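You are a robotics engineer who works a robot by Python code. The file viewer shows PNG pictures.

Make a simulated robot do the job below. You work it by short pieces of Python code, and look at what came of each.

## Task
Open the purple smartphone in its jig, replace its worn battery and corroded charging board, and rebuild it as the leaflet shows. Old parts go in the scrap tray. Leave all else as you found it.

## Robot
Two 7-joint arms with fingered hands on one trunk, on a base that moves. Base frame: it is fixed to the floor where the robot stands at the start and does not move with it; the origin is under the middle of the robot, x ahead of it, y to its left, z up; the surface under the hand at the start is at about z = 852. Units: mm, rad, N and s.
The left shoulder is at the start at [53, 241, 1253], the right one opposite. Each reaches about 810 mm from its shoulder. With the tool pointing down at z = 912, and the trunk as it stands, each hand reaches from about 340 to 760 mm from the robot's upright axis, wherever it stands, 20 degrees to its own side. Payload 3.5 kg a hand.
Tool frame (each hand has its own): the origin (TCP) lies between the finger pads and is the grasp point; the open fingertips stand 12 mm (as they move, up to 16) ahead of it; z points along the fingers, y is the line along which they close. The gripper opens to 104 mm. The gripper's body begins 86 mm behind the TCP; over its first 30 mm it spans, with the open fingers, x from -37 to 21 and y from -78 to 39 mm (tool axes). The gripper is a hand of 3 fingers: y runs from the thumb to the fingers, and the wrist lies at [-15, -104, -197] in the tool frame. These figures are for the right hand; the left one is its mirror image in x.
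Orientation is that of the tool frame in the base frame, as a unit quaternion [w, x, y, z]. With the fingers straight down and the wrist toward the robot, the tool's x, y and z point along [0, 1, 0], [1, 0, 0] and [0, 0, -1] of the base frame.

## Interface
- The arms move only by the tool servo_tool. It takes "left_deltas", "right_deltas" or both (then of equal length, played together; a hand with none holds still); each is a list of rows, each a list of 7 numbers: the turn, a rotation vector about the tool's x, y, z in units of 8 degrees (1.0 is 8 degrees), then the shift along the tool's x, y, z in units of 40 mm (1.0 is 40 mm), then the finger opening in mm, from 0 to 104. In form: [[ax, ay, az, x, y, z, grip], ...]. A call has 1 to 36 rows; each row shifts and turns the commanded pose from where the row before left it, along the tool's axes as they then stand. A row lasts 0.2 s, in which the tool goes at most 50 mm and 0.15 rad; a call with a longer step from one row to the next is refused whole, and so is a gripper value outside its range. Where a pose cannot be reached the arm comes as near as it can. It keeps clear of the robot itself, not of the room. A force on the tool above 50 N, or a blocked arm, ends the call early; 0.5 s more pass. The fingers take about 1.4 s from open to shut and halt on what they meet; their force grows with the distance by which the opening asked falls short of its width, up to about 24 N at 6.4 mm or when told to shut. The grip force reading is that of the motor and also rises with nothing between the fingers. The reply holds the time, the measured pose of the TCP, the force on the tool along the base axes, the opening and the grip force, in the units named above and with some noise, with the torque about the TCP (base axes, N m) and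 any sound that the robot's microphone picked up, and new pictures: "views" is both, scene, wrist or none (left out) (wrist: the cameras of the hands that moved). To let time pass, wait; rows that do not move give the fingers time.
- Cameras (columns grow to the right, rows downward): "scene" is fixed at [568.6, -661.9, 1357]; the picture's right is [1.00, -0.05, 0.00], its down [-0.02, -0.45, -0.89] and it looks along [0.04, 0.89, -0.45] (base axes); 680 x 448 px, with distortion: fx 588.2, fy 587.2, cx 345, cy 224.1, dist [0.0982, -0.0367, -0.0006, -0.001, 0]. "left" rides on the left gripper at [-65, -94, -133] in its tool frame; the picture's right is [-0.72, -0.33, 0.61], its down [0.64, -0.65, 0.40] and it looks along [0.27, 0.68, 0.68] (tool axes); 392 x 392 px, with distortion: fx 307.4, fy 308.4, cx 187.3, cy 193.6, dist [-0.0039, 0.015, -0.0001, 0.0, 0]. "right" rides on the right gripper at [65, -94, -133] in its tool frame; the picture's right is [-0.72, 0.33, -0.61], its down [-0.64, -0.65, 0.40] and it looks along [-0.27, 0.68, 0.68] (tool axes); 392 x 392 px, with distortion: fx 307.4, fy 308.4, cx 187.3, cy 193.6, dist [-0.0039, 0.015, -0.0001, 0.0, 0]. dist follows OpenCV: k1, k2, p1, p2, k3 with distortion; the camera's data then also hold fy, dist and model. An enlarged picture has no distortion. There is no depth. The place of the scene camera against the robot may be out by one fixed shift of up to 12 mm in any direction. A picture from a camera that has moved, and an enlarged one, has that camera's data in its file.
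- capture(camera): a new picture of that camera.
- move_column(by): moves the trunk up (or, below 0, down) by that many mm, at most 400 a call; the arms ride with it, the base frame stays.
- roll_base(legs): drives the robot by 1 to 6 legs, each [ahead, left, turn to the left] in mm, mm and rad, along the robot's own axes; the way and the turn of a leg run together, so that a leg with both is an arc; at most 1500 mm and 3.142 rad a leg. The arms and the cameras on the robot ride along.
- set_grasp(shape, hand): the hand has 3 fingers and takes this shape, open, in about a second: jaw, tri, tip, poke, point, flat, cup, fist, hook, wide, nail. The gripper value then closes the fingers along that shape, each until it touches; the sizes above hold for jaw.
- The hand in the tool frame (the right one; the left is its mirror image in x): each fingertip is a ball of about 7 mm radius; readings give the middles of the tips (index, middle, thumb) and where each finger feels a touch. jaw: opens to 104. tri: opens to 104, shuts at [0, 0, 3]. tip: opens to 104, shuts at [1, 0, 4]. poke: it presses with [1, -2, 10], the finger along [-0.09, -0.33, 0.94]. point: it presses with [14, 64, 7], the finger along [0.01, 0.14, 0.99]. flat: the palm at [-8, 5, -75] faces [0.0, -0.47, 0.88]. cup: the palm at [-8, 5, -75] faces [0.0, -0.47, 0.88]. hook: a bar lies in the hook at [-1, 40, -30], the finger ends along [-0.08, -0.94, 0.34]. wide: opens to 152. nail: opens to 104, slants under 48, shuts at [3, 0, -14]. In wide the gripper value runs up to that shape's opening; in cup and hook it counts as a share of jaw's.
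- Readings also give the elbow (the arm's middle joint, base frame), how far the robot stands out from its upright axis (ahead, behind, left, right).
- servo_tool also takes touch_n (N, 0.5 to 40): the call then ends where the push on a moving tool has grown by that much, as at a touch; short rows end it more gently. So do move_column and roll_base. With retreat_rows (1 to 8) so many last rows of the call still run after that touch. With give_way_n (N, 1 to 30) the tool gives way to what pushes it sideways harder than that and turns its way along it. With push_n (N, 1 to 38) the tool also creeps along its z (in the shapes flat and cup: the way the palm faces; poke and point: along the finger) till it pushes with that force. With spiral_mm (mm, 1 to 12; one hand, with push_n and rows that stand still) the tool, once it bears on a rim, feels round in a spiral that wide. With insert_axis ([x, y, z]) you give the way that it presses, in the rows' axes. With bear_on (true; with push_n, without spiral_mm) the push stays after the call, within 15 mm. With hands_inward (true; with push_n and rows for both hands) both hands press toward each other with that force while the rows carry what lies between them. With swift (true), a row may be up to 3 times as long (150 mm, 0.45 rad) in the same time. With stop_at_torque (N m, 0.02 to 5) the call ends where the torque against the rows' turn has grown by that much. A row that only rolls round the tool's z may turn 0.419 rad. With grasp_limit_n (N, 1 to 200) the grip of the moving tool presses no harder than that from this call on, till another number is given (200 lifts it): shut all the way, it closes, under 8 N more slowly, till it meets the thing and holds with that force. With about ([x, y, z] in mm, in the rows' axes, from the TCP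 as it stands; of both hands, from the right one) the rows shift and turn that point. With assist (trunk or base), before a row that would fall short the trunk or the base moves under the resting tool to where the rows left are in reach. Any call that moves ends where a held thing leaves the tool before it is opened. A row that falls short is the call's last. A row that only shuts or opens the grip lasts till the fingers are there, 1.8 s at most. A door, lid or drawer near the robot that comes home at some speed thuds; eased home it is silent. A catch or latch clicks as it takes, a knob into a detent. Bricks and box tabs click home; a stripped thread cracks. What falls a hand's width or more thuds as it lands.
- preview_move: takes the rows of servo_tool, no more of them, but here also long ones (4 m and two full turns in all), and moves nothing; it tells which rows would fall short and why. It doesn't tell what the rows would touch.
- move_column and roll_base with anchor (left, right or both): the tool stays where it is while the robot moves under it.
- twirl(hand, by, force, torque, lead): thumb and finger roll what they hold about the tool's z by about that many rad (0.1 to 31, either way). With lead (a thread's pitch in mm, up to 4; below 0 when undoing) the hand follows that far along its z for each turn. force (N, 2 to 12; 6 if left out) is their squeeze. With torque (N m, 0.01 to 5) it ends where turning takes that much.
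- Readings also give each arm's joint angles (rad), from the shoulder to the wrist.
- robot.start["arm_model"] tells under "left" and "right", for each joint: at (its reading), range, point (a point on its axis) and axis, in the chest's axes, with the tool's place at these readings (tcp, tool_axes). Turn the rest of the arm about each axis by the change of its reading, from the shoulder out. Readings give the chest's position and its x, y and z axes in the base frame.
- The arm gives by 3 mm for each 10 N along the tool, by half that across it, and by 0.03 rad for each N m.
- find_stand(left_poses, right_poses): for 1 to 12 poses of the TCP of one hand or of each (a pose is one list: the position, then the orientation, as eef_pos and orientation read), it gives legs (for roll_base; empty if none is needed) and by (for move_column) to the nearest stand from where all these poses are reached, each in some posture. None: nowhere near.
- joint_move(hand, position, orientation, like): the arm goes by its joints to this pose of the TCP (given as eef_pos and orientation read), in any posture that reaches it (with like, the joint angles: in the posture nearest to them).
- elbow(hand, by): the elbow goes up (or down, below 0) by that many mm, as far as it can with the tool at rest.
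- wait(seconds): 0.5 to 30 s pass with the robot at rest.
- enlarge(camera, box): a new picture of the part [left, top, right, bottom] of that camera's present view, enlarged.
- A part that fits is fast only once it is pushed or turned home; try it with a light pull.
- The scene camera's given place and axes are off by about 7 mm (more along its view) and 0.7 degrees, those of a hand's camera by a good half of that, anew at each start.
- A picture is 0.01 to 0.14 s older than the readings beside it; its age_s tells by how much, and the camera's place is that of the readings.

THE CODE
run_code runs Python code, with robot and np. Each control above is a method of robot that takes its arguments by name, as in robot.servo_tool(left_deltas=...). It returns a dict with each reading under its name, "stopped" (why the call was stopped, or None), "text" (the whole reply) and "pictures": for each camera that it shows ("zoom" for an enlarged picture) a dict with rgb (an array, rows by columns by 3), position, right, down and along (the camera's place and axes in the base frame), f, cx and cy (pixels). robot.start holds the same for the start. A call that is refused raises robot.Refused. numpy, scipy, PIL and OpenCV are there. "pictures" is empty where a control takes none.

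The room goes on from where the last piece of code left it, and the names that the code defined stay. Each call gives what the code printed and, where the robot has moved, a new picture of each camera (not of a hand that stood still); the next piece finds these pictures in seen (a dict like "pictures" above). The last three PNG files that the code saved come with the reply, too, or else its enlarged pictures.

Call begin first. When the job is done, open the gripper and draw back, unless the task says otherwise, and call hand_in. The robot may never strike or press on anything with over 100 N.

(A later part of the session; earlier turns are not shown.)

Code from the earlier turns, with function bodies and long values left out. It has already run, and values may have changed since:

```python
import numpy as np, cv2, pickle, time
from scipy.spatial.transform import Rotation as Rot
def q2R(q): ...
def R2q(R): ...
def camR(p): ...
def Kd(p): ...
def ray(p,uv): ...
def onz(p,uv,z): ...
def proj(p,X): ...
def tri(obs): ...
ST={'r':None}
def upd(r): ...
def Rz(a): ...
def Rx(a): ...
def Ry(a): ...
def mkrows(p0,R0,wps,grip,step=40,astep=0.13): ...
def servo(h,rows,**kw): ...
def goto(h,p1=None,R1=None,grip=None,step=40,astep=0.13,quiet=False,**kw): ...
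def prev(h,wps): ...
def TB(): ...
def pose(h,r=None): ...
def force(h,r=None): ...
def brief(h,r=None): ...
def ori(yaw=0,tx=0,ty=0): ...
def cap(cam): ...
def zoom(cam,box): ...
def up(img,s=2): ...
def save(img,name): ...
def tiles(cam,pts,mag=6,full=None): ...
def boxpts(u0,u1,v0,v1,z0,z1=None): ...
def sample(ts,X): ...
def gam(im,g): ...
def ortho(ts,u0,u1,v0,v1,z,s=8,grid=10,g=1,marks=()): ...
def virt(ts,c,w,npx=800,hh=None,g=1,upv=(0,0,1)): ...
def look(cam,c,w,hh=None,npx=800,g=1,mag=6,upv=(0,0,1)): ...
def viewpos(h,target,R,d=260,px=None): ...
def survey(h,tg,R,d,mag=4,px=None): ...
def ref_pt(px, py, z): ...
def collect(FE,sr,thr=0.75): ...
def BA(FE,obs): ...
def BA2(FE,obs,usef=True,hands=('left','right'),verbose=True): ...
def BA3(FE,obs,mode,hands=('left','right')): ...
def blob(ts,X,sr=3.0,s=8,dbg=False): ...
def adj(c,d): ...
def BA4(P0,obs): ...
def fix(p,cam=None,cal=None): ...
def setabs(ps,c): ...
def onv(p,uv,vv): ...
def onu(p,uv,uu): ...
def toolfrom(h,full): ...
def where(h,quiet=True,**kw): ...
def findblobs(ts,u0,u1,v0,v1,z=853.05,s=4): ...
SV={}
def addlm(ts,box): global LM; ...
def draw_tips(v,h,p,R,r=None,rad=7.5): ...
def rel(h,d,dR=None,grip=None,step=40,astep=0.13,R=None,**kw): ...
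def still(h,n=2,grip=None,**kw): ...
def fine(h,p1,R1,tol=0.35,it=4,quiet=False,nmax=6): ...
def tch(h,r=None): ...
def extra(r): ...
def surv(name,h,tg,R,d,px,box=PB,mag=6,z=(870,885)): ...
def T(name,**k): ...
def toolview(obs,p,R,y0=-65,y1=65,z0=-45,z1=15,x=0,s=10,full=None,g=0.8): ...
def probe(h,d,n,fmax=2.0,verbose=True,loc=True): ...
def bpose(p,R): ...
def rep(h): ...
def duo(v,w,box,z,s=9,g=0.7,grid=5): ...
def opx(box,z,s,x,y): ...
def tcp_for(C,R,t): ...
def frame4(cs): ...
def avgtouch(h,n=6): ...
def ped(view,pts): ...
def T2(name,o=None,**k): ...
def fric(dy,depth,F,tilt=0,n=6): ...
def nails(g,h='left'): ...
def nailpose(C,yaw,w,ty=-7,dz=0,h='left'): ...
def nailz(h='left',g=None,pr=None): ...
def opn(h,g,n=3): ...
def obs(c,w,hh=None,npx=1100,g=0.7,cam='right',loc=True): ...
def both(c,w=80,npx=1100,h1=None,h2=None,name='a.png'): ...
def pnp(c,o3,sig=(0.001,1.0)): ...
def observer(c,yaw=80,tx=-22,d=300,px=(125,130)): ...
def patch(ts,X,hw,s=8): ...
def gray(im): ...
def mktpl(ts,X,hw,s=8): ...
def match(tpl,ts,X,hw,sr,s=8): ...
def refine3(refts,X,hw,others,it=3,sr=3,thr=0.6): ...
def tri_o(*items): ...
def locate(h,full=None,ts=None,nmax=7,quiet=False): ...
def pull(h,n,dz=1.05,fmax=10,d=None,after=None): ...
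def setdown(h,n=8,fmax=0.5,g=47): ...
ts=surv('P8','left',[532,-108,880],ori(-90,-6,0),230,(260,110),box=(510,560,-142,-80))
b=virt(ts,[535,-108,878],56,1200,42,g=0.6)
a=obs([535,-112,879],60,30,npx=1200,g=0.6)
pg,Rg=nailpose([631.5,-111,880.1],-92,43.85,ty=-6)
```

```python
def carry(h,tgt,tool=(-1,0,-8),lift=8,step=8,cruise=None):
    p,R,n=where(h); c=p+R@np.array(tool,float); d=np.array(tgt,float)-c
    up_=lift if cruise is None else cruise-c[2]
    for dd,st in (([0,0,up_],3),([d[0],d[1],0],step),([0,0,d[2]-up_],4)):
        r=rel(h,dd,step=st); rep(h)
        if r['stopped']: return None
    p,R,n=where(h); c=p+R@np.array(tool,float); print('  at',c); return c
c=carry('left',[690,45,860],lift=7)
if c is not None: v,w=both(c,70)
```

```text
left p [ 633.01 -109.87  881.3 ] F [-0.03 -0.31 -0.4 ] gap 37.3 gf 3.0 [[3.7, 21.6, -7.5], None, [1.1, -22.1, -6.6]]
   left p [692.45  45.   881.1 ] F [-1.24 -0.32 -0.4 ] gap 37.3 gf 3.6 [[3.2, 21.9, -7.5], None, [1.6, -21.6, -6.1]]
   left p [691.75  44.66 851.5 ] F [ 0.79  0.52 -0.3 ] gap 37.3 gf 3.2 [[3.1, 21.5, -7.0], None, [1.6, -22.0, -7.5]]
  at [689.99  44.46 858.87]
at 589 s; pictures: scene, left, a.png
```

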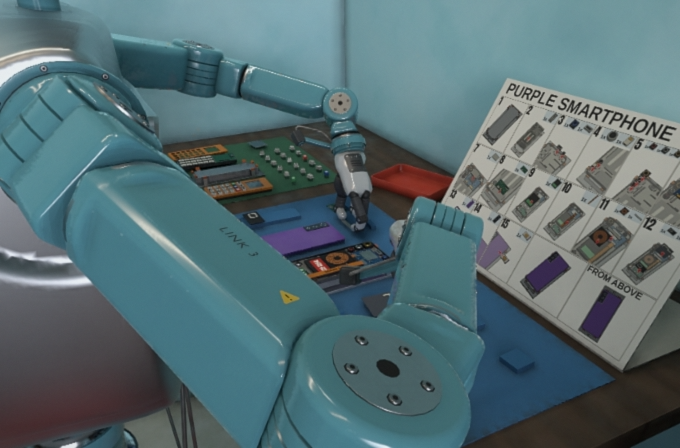

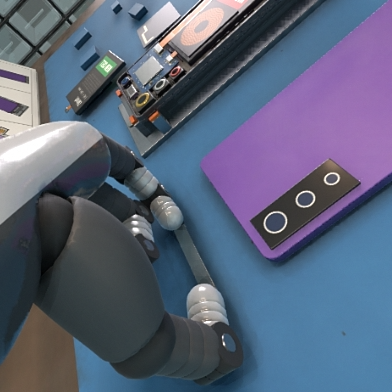

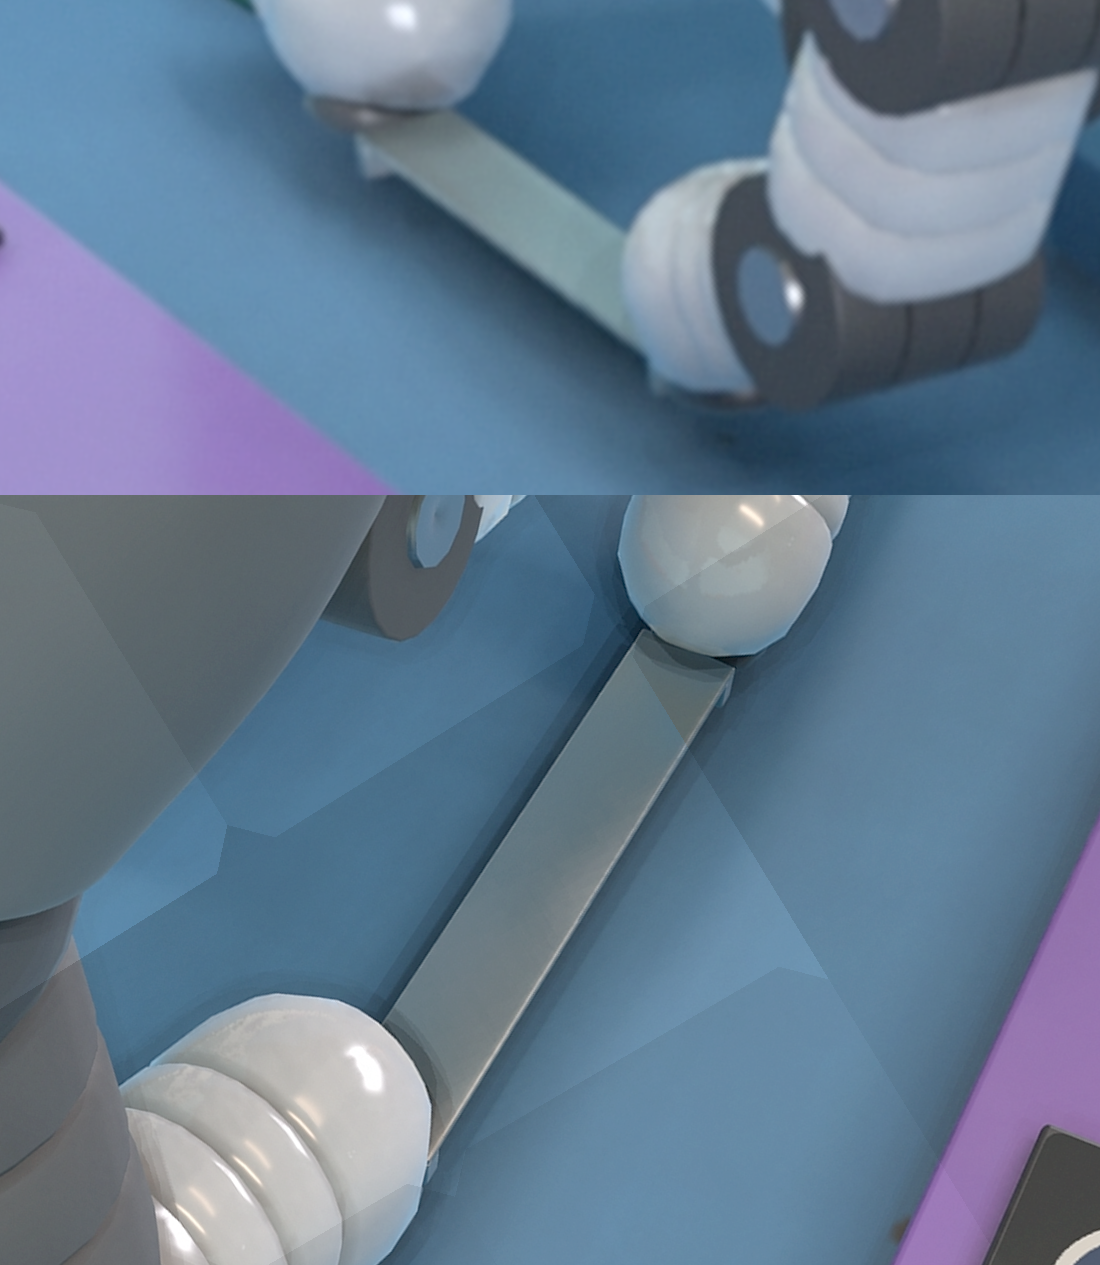

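```python
setdown('left',n=4,g=45); rel('left',[0,0,10],step=3); rel('left',[15,0,40],step=10); upd(robot.wait(seconds=0.5))
w=obs([690,45,856],70,50,npx=900,cam='left'); im0=ortho(w['ts'],675,705,15,75,855.9,s=12,grid=5,g=0.7)
ts=surv('P9','left',[615,-105,880],ori(-35,28,-8),220,(275,150),box=(570,645,-142,-66))
im1=ortho(ts,570,642,-140,-66,881,s=13,grid=5,g=0.7)
a=obs([628,-110,880],56,26,npx=962,g=0.6)
save(np.vstack([im1,a['rgb']]),'a.png'); save(im0,'b.png')
```

```text
left p [691.69  45.01 846.6 ] F [0.15 0.07 0.93] gap 37.3 gf 3.7 [[1.7, 21.5, -8.2], None, [1.4, -22.6, -7.5]]
   left p [691.69  45.01 846.4 ] F [-0.03 -0.18  0.22] gap 45.1 gf 0.0 None
locate left n 7 d [ 0.36  0.13 -0.25] rot [-0.18  0.02 -0.1 ] res 0.07 [np.int64(29), np.int64(4), np.int64(3), np.int64(7), np.int64(10), np.int64(32), np.int64(0)]
cam [ 594.71  -52.98 1087.4 ]
at 601 s; pictures: scene, left, a.png, b.png
```

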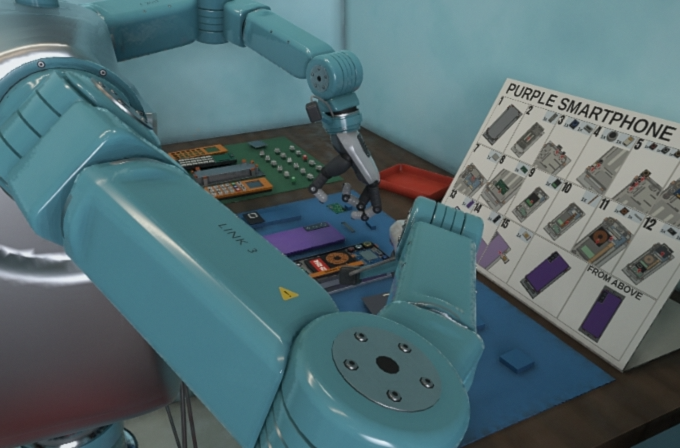

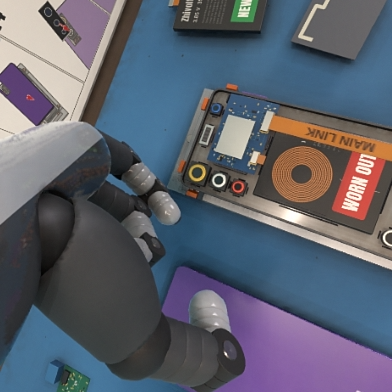

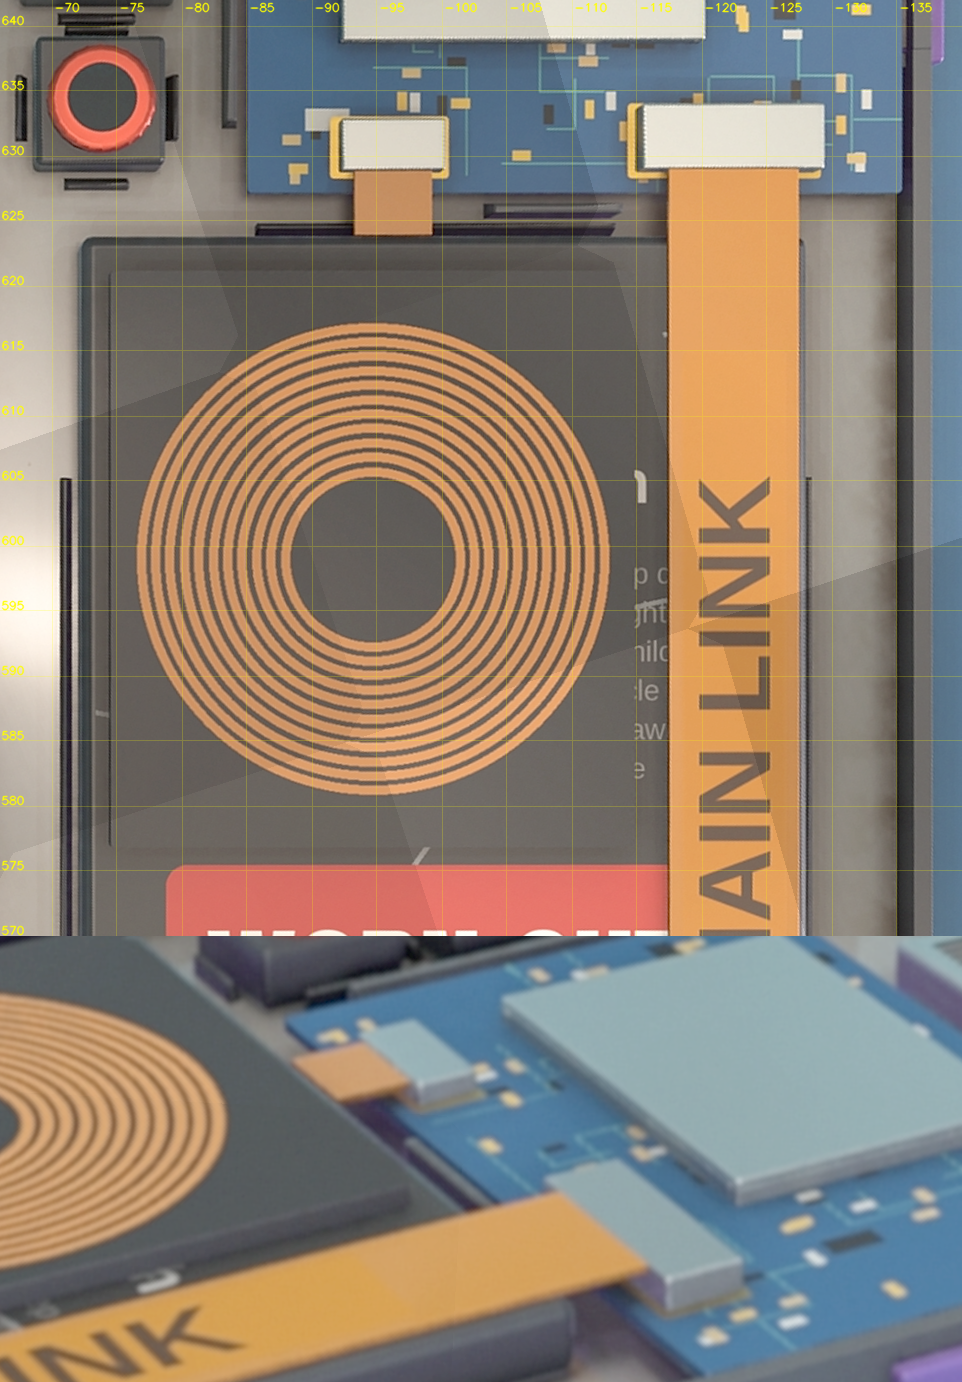

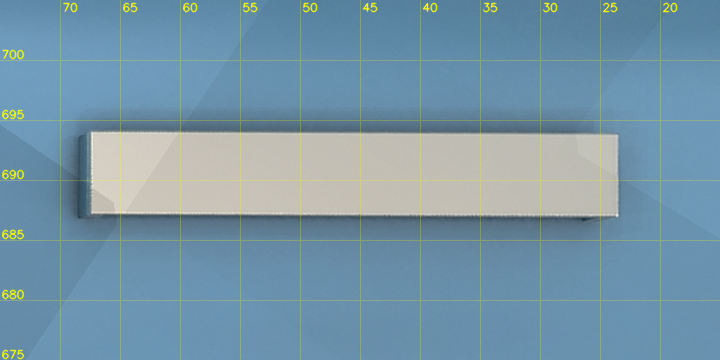

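```python
observer([600,-100,883],yaw=80,tx=-22,d=310)
pg,Rg=nailpose([599,-94.5,880.65],-5,44,ty=-7.5); opn('left',44)
goto('left',pg+[0,0,45],Rg,quiet=True); extra(ST['r']); goto('left',pg+[0,0,15],Rg,quiet=True); extra(ST['r']); fine('left',pg+[0,0,4.2],Rg,tol=0.55,it=3)
p,f=probe('left',[0,0,-1.05],7,1.5); nailz()
v=obs([599,-94.5,883],76,26,npx=1400); save(v['rgb'],'a.png')
```

```text
observer tcp [ 640.21 -259.88  910.94] cam [ 552.41 -383.49  999.05]
 fine left n 6 e [-0.12 -1.32 -9.97] er [0.14 0.22 0.17]
 fine left n 6 e [-0.31  0.32  0.14] er [-0.1  -0.25 -0.38]
 fine left n 6 e [ 0.3  -0.13  0.12] er [-0.26  0.19  0.12]
   0 [599.01 -93.87 876.45] F [0.02 0.57 0.22] gap 44.7 None
   1 [598.97 -93.96 875.39] F [0.3  0.15 0.18] gap 44.7 None
   2 [599.02 -93.94 874.37] F [0.57 0.16 0.35] gap 44.7 None
   3 [599.25 -93.93 873.  ] F [ 0.17  0.33 -0.13] gap 44.7 None
   4 [599.01 -94.   872.73] F [0.18 0.57 1.  ] gap 43.9 [None, None, [1.5, -24.6, -7.1]]
   5 [599.15 -94.   872.75] F [0.62 0.95 2.26] gap 44.2 [None, None, [2.0, -24.9, -7.0]]
  nails idx [ 623.9  -100.05  880.17] [624.25 -91.63 880.56] th [574.83 -88.45 880.24] [573.72 -96.67 881.7 ]
at 615 s; pictures: scene, right, left, a.png
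```

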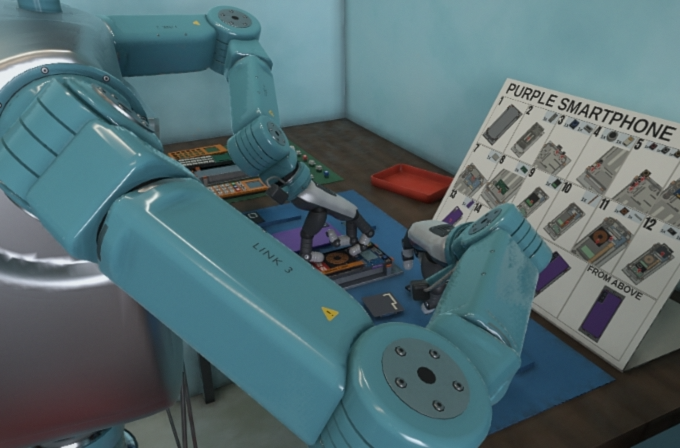

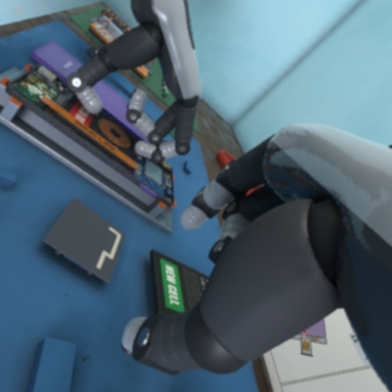

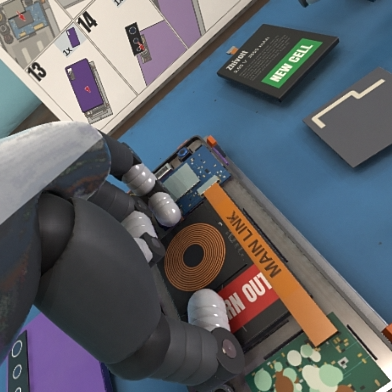

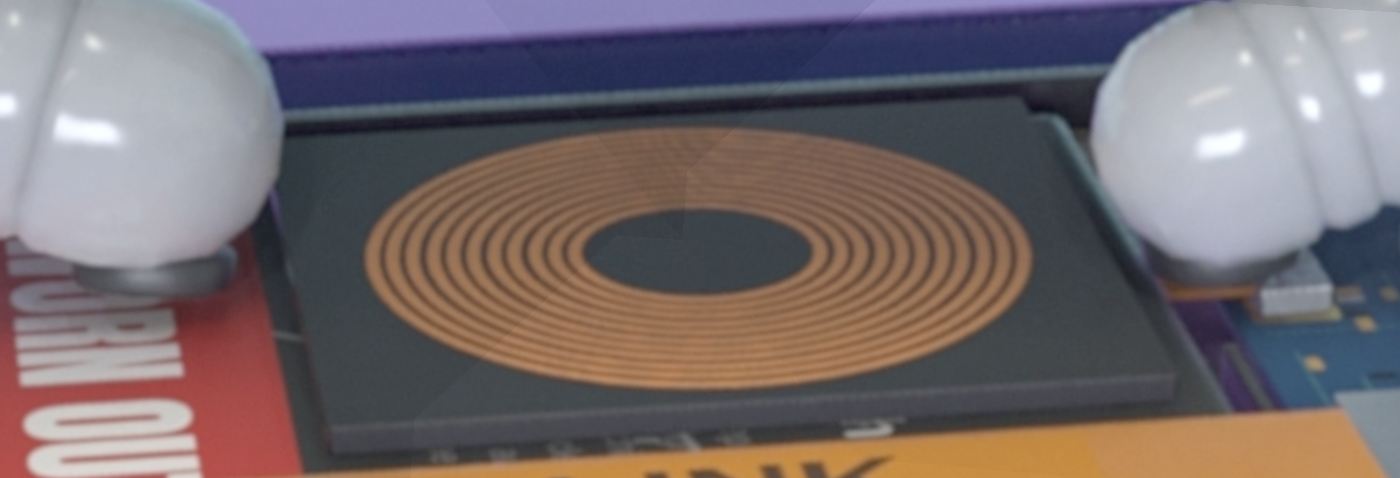

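```python
r=still('left',2,grip=32,grasp_limit_n=10); m=avgtouch('left',2)
if ST['r']['left_finger_gap']<39.3: pull('left',7,fmax=9,after=3.5)
v=obs([599,-94.5,884],76,30,npx=1400); save(v['rgb'],'a.png')
```

```text
idx [ 0.55 21.7  -8.5 ] mid None th [  2.25 -22.35  -6.85] F [0.5  0.33 2.55] gap,gf [39.8  10.15] tips [ -0.9  25.8 -13.7  -0.9 -28.4 -15.2]
at 618 s; pictures: scene, left, a.png
```

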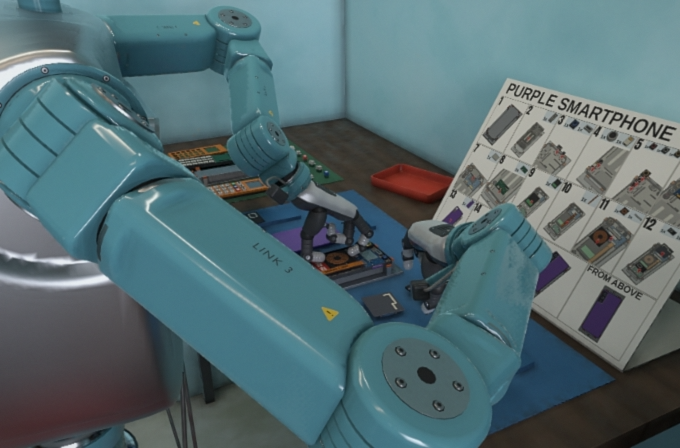

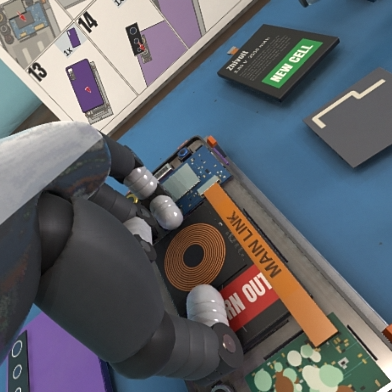

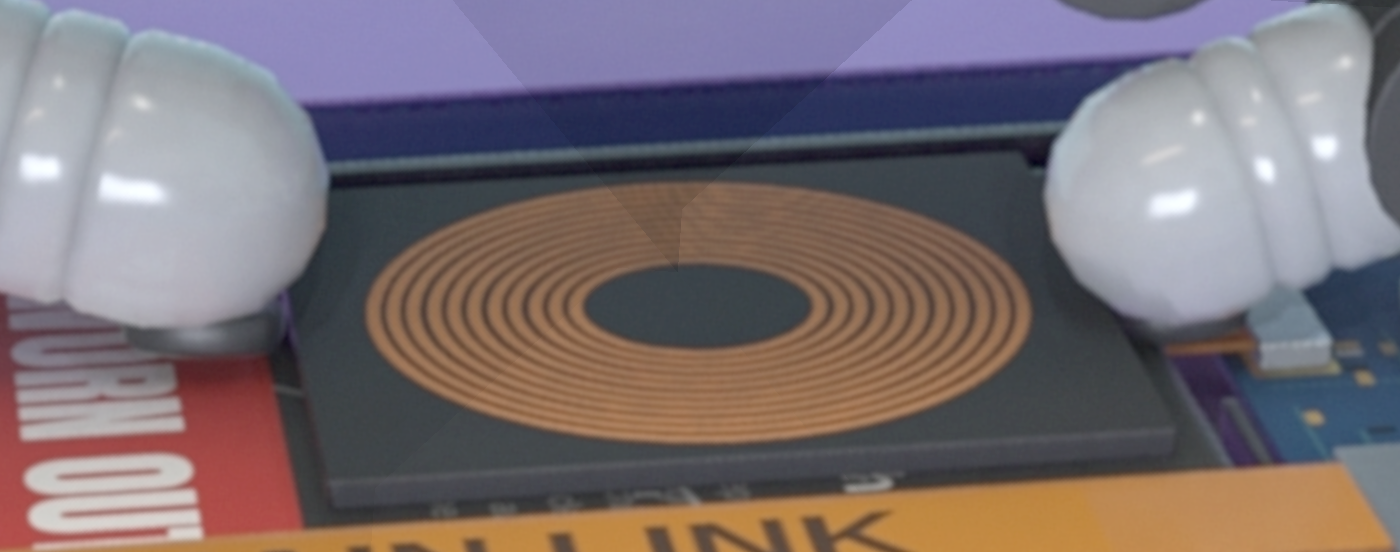

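```python
pull('left',7,fmax=9,after=3.5)
v=obs([599,-94.5,884],76,30,npx=1400); save(v['rgb'],'a.png')
```

```text
left p [599.54 -93.84 873.1 ] F [0.14 0.09 0.83] gap 39.7 gf 9.8 [[0.8, 22.0, -7.8], None, [2.2, -21.6, -7.4]]
   left p [599.58 -93.75 873.4 ] F [ 0.33 -0.26 -1.89] gap 39.8 gf 9.7 [[2.1, 22.2, -8.4], None, [1.3, -21.7, -6.6]]
   left p [599.58 -93.75 873.5 ] F [-0.    0.47 -2.35] gap 39.7 gf 10.5 [[2.3, 22.7, -8.2], None, [2.2, -21.8, -6.7]]
  >> heard: pop
   left p [598.52 -94.15 875.  ] F [-0.12  0.04 -0.08] gap 37.3 gf 4.0 [[1.9, 21.2, -6.5], None, [1.5, -21.0, -7.4]]
at 621 s; pictures: scene, a.png
```

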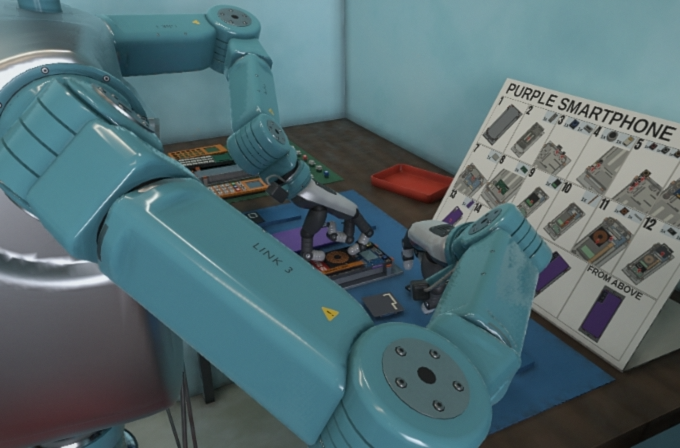

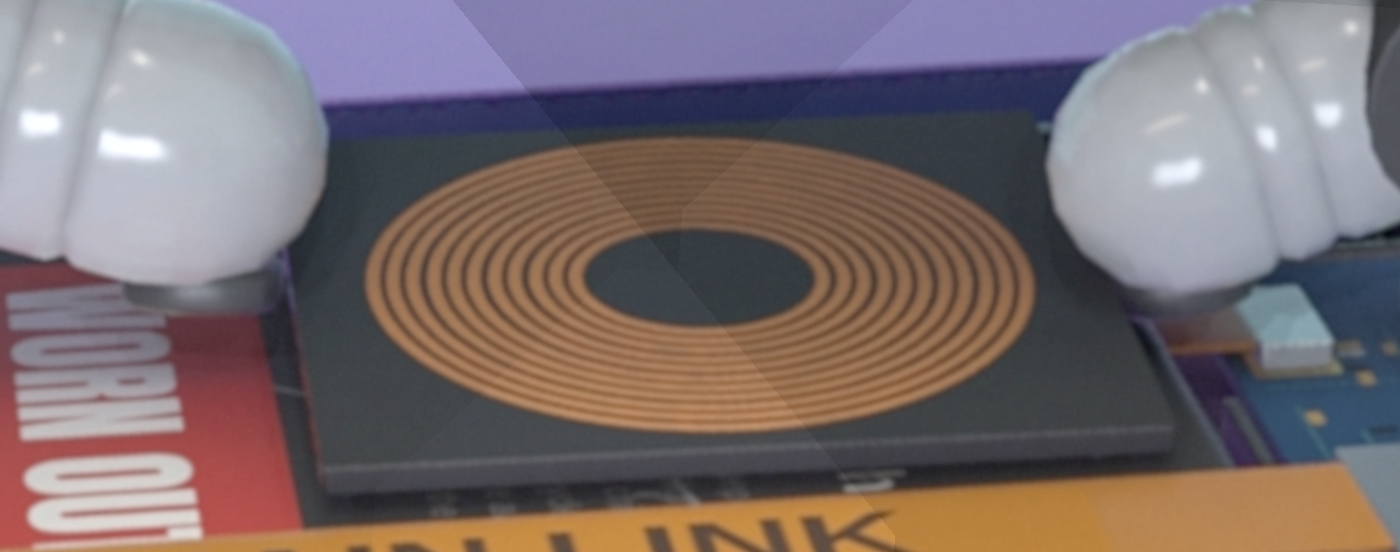

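```python
c=carry('left',[613,143,867],lift=10)
if c is not None: v,w=both(c,80)
```

```text
left p [598.83 -92.75 885.8 ] F [-0.52 -0.42  0.1 ] gap 37.9 gf 3.6 [[2.5, 22.5, -6.9], None, [3.1, -22.0, -6.6]]
   left p [614.39 141.25 886.  ] F [-0.3   0.79 -0.3 ] gap 37.2 gf 2.8 [[1.9, 21.9, -6.8], None, [1.5, -22.9, -7.0]]
   left p [614.54 140.85 858.6 ] F [ 1.04  0.85 -0.2 ] gap 37.2 gf 3.3 [[2.2, 22.1, -6.3], None, [2.2, -23.0, -7.4]]
  at [614.1  141.54 866.94]
at 631 s; pictures: scene, left, a.png
```

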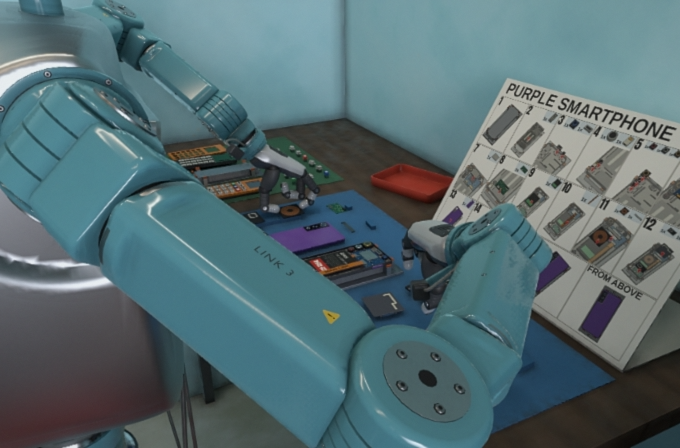

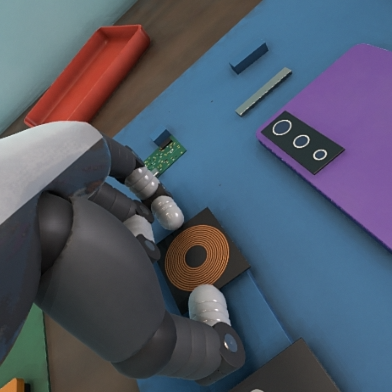

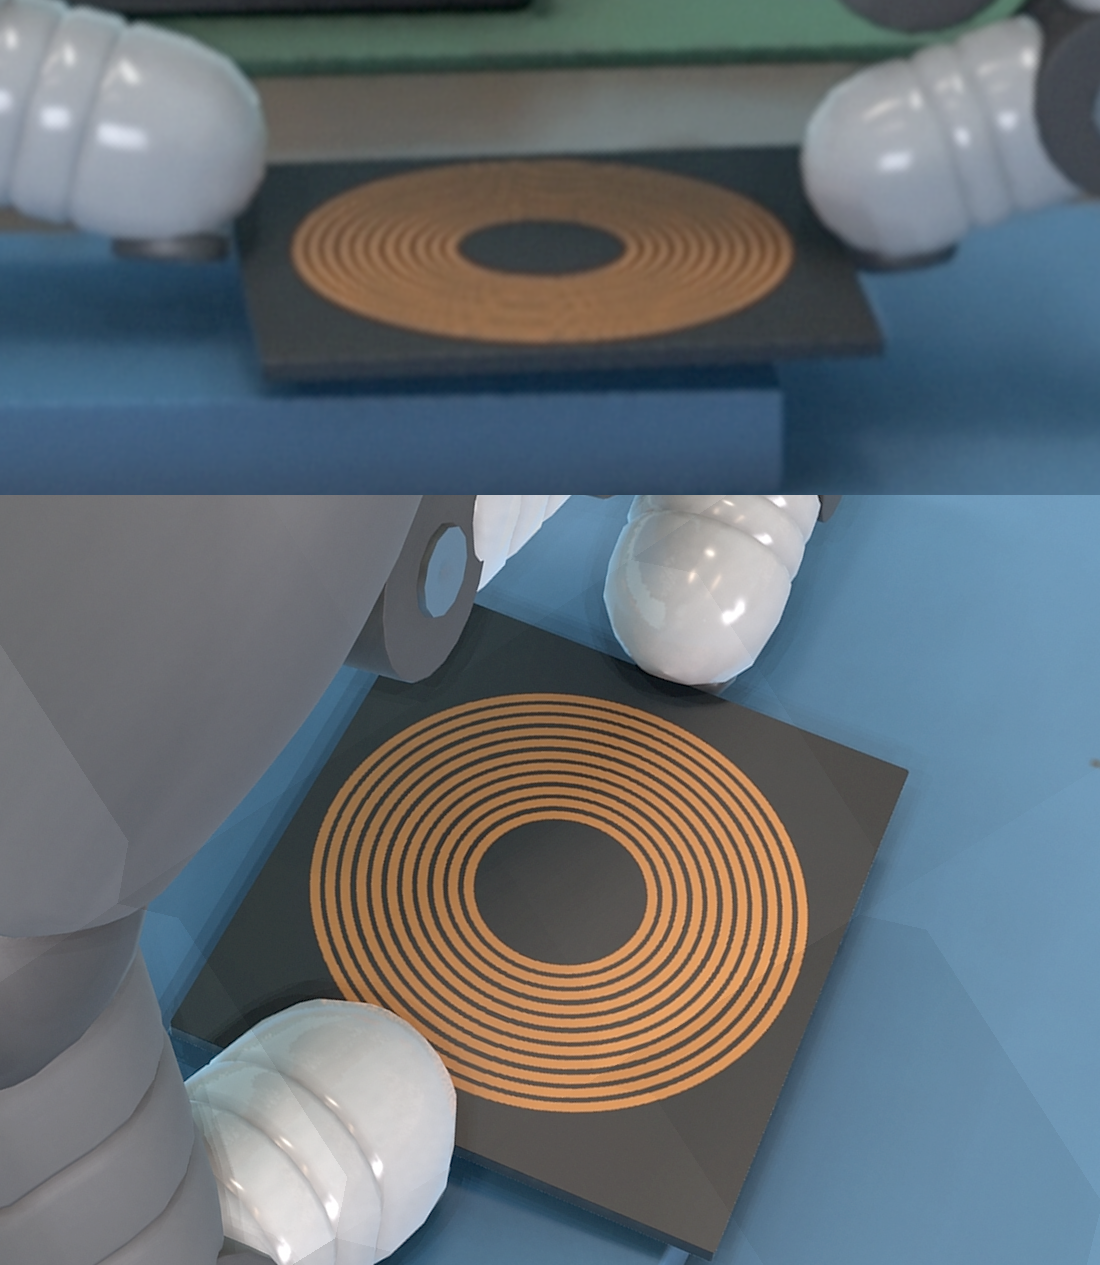

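```python
setdown('left',n=7,g=46); rel('left',[0,0,10],step=3); rel('left',[0,0,50],step=15)
observer([548,-118,881],yaw=62,tx=-18,d=300)
opn('left',9.5)
pg,Rg=nailpose([545,-121.4,879.3],-94,10,ty=-5); print(pg,np.degrees(Rot.from_matrix(ori(-94).T@Rg).as_rotvec()))
Rg=ori(-94,-2,-5); N=nails(9.5)@Rg.T; pg=np.array([545,-121.4,879.3])-[N[:,0].mean(),N[:,1].mean(),N[:2,2].min()]; print(pg,pg+N)
goto('left',pg+[0,0,45],Rg,quiet=True); extra(ST['r']); goto('left',pg+[0,0,15],Rg,quiet=True); fine('left',pg+[0,0,4.2],Rg,tol=0.4,it=5)
print(ST['r']['left_fingertips']); nailz()
v,w=both([545,-122,882],50)
```

```text
left p [614.66 142.33 854.4 ] F [-0.4   0.29  2.3 ] gap 37.5 gf 3.3 [[1.2, 22.3, -8.3], None, [1.9, -22.5, -7.5]]
   left p [614.26 141.2  854.5 ] F [ 1.12 -0.16  3.33] gap 46.4 gf 0.1 [None, None, [4.7, -26.8, -6.4]]
observer tcp [ 542.07 -272.47  914.99] cam [ 423.42 -357.17 1012.43]
[ 548.48 -121.38  871.25] [ 2.12 -5.   -0.09]
[ 548.19 -121.97  870.81] [[ 540.85 -128.93  879.3 ]
 [ 549.26 -129.1   880.01]
 [ 549.09 -114.3   878.39]
 [ 540.81 -113.28  879.51]]
 fine left n 6 e [  2.04  -0.24 -11.85] er [ 0.18 -0.23 -0.19]
 fine left n 6 e [ 0.25 -0.63  0.06] er [0.08 0.14 0.02]
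 fine left n 6 e [ 0.29 -0.53  0.1 ] er [0.07 0.18 0.06]
 fine left n 6 e [ 0.13 -0.6   0.28] er [-0.2  -0.23  0.06]
 fine left n 6 e [-0.48  1.24 -0.86] er [0.03 0.12 0.05]
 fine left n 6 e [-0.01 -0.18  0.05] er [0.07 0.19 0.06]
[[-3.2, 12.5, -14.6], [8.7, -2.7, -46.8], [-3.3, -13.6, -15.1]]
  nails idx [ 540.82 -128.68  883.44] [ 549.22 -128.85  884.17] th [ 549.07 -114.15  882.54] [ 540.78 -113.13  883.63]
at 653 s; pictures: scene, right, left, a.png
```

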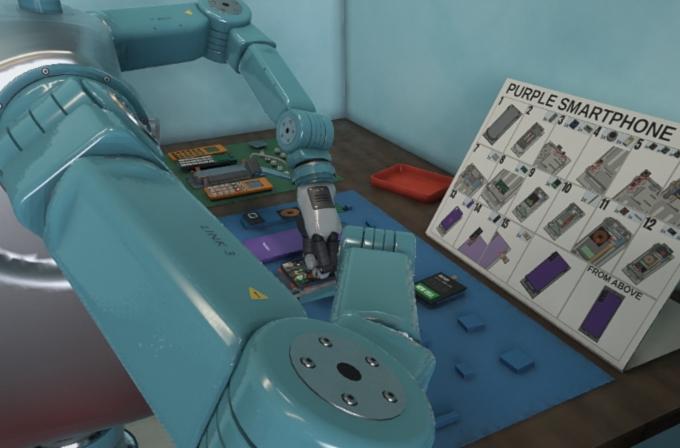

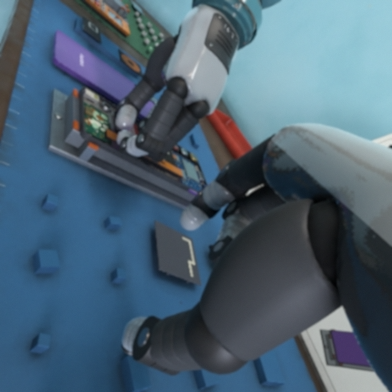

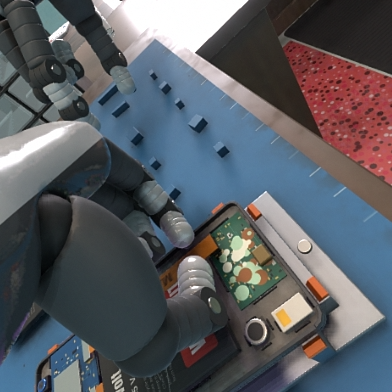

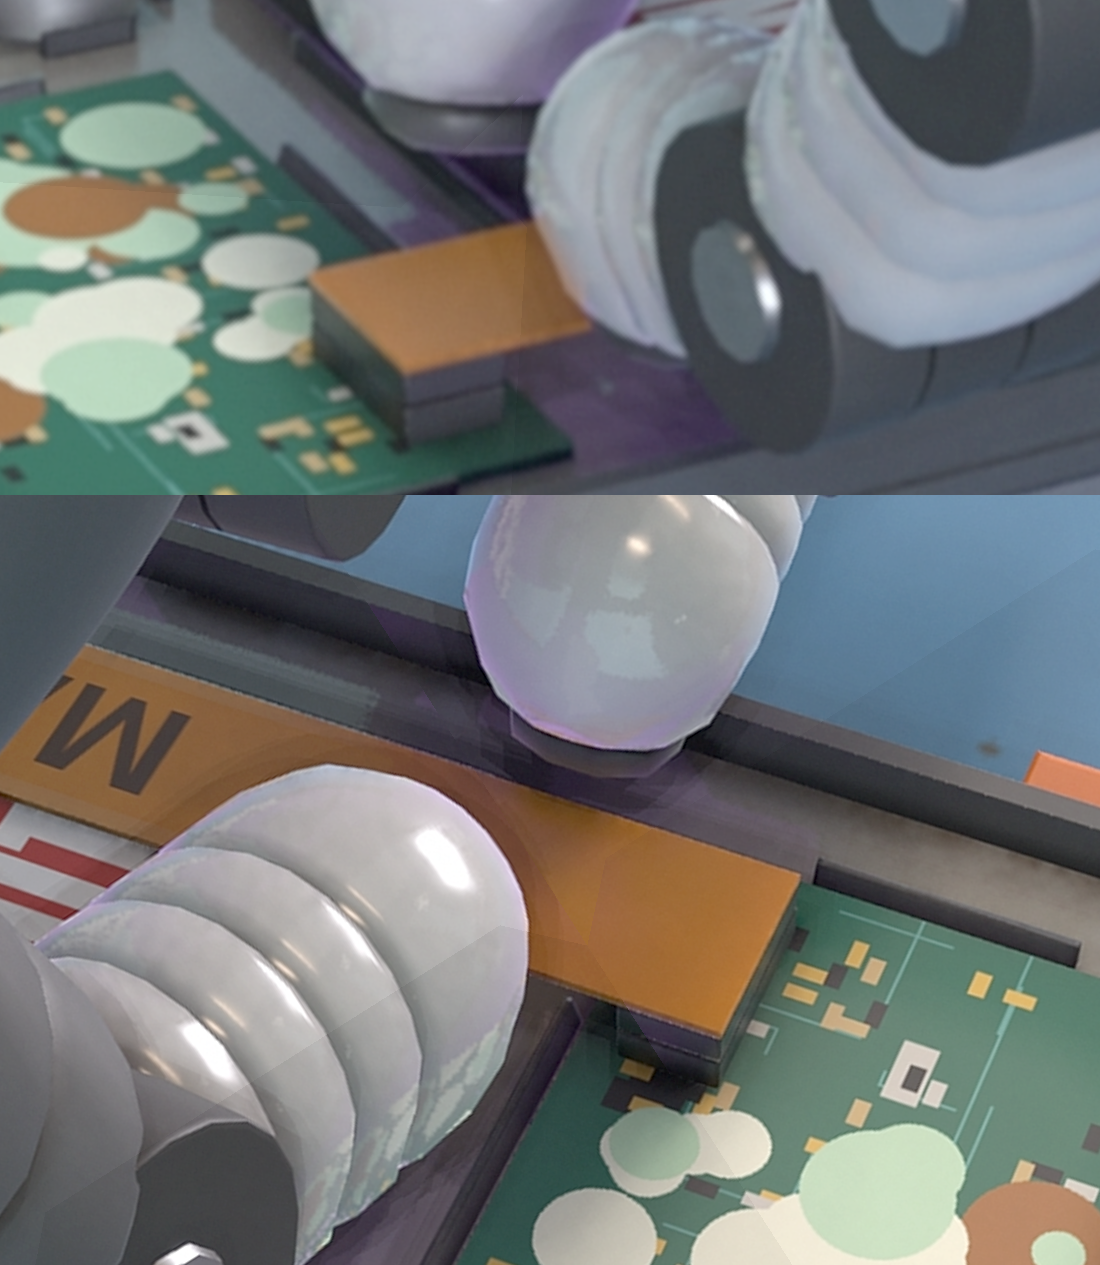

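```python
def overlay(v,W,col=(255,0,0)):
    im=v['rgb'].copy(); uv=proj(v,W)
    for k in (0,2): cv2.line(im,tuple(np.round(uv[k]*8).astype(int)),tuple(np.round(uv[k+1]*8).astype(int)),col,1,cv2.LINE_AA,3)
    return im
p,f=probe('left',[0,0,-1.05],4,0.7); W=nailz()
v,w=both([545,-122,881],50); save(np.vstack([overlay(v,W),overlay(w,W)]),'a.png')
```

```text
0 [ 548.04 -121.85  873.93] F [-0.19 -0.29 -0.29] gap 9.4 None
   1 [ 548.01 -121.91  872.88] F [-0.38 -0.   -0.28] gap 9.4 None
   2 [ 548.09 -121.82  872.74] F [0.01 0.22 1.67] gap 10.0 [None, None, [1.8, -10.6, -7.8]]
  nails idx [ 540.86 -128.91  881.22] [ 549.26 -129.08  881.96] th [ 549.14 -113.78  880.32] [ 540.86 -112.76  881.4 ]
at 657 s; pictures: scene, a.png
```

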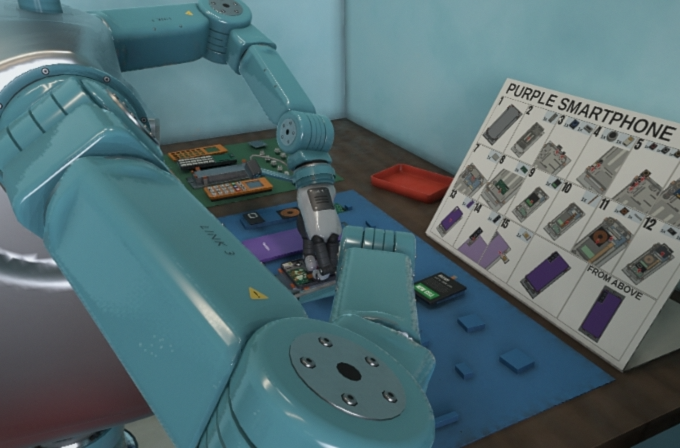

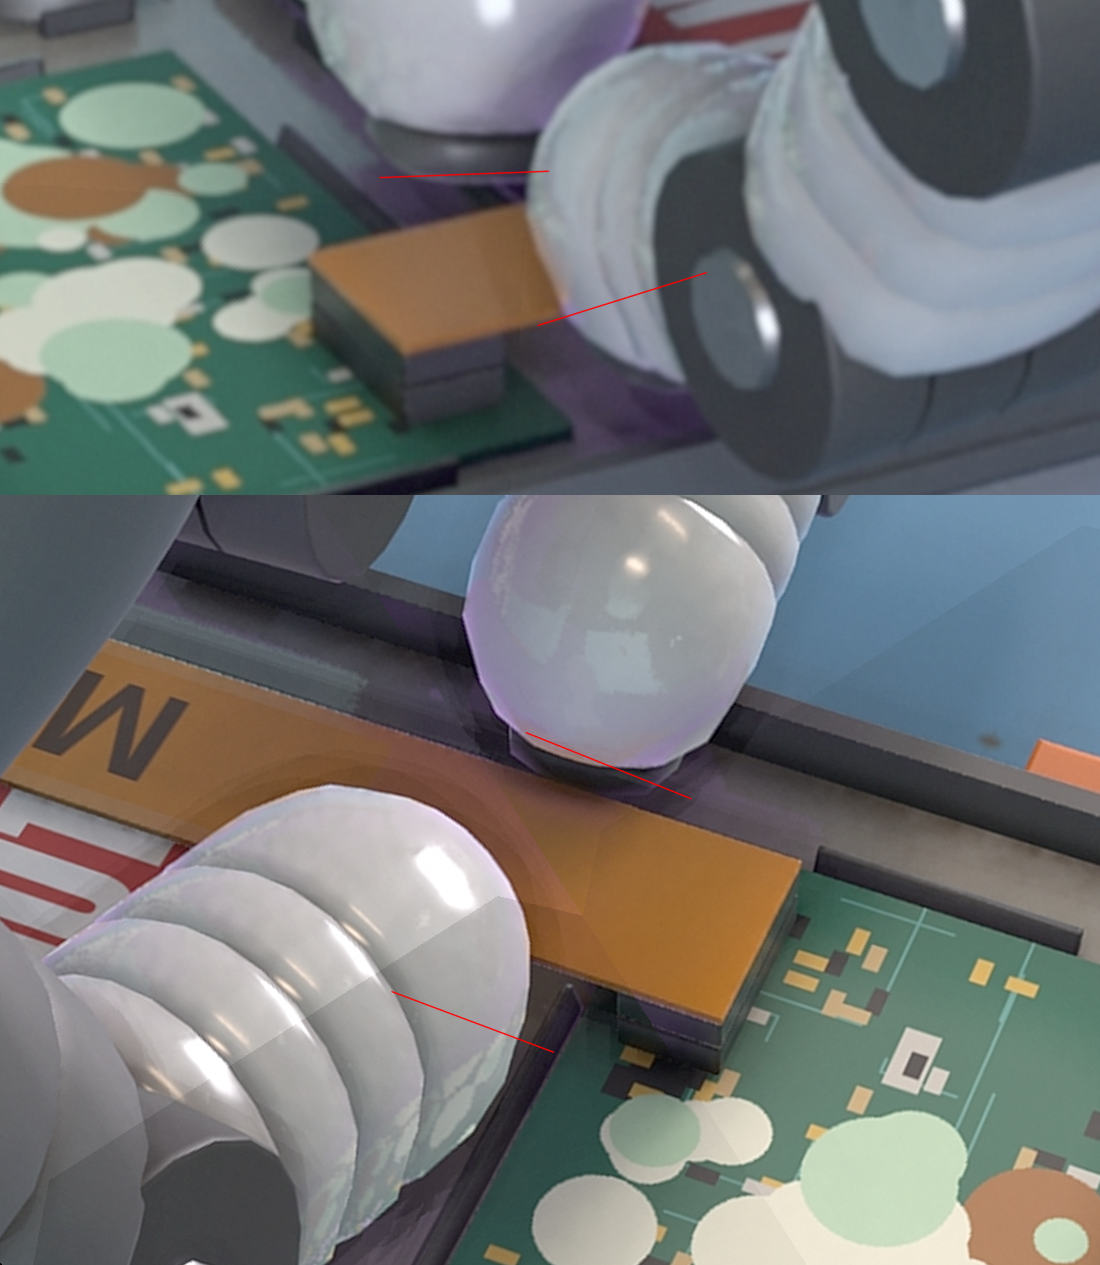

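```python
rel('left',[0,0,3.15]); rel('left',[-2.2,0,0],dR=Rx(1.0))
p,f=probe('left',[0,0,-1.05],4,0.7); W=nailz()
v,w=both([545,-122,881],50); save(np.vstack([overlay(v,W),overlay(w,W)]),'a.png')
```

```text
0 [ 545.8  -121.81  873.69] F [ 0.2  -0.11  0.04] gap 9.7 None
   1 [ 545.83 -121.85  872.5 ] F [ 0.07 -0.07  0.34] gap 9.9 None
   2 [ 545.86 -121.79  872.56] F [0.15 0.05 2.41] gap 9.8 [None, None, [2.0, -12.3, -7.2]]
  nails idx [ 538.63 -128.94  881.02] [ 547.04 -129.12  881.7 ] th [ 546.9  -113.99  880.36] [ 538.62 -112.99  881.51]
at 663 s; pictures: scene, a.png
```

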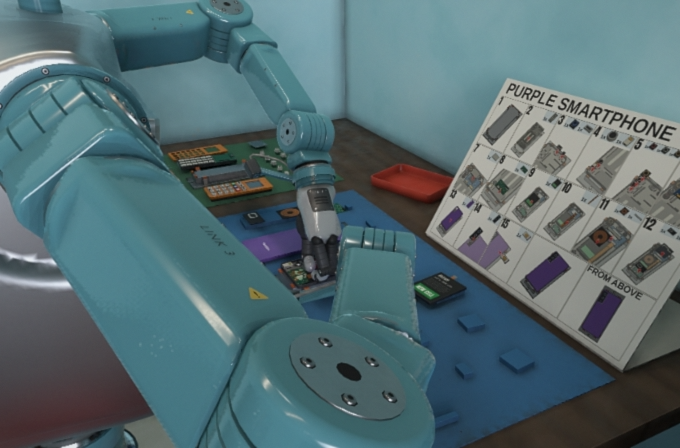

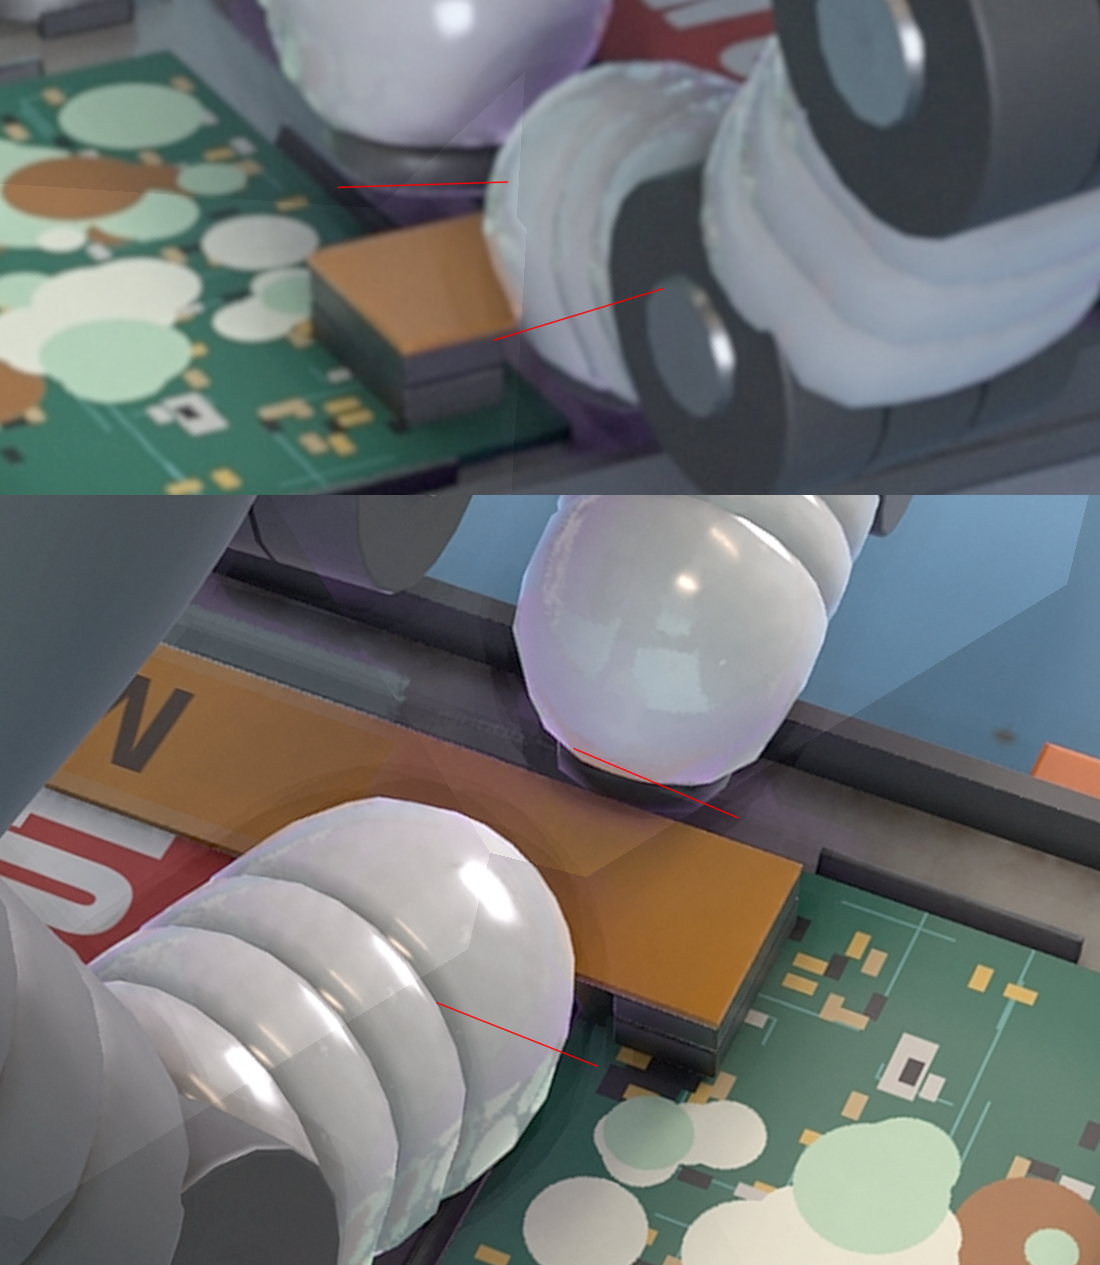

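```python
rel('left',[0,0,3.15]); rel('left',[-5.5,0,0])
p,f=probe('left',[0,0,-1.05],5,0.7); W=nailz()
v,w=both([540,-122,881],50); save(np.vstack([overlay(v,W),overlay(w,W)]),'a.png')
```

```text
0 [ 540.35 -121.11  874.11] F [ 0.19 -0.09  0.48] gap 9.9 None
   1 [ 540.28 -121.17  873.  ] F [-0.37 -0.31  0.  ] gap 9.9 None
   2 [ 540.31 -121.3   872.3 ] F [ 0.04 -0.16  0.75] gap 10.1 [[-6.1, 6.7, -6.9], None, None]
  nails idx [ 533.   -128.66  880.77] [ 541.4  -128.84  881.44] th [ 541.28 -113.41  880.08] [ 533.   -112.41  881.24]
at 668 s; pictures: scene, left, a.png
```

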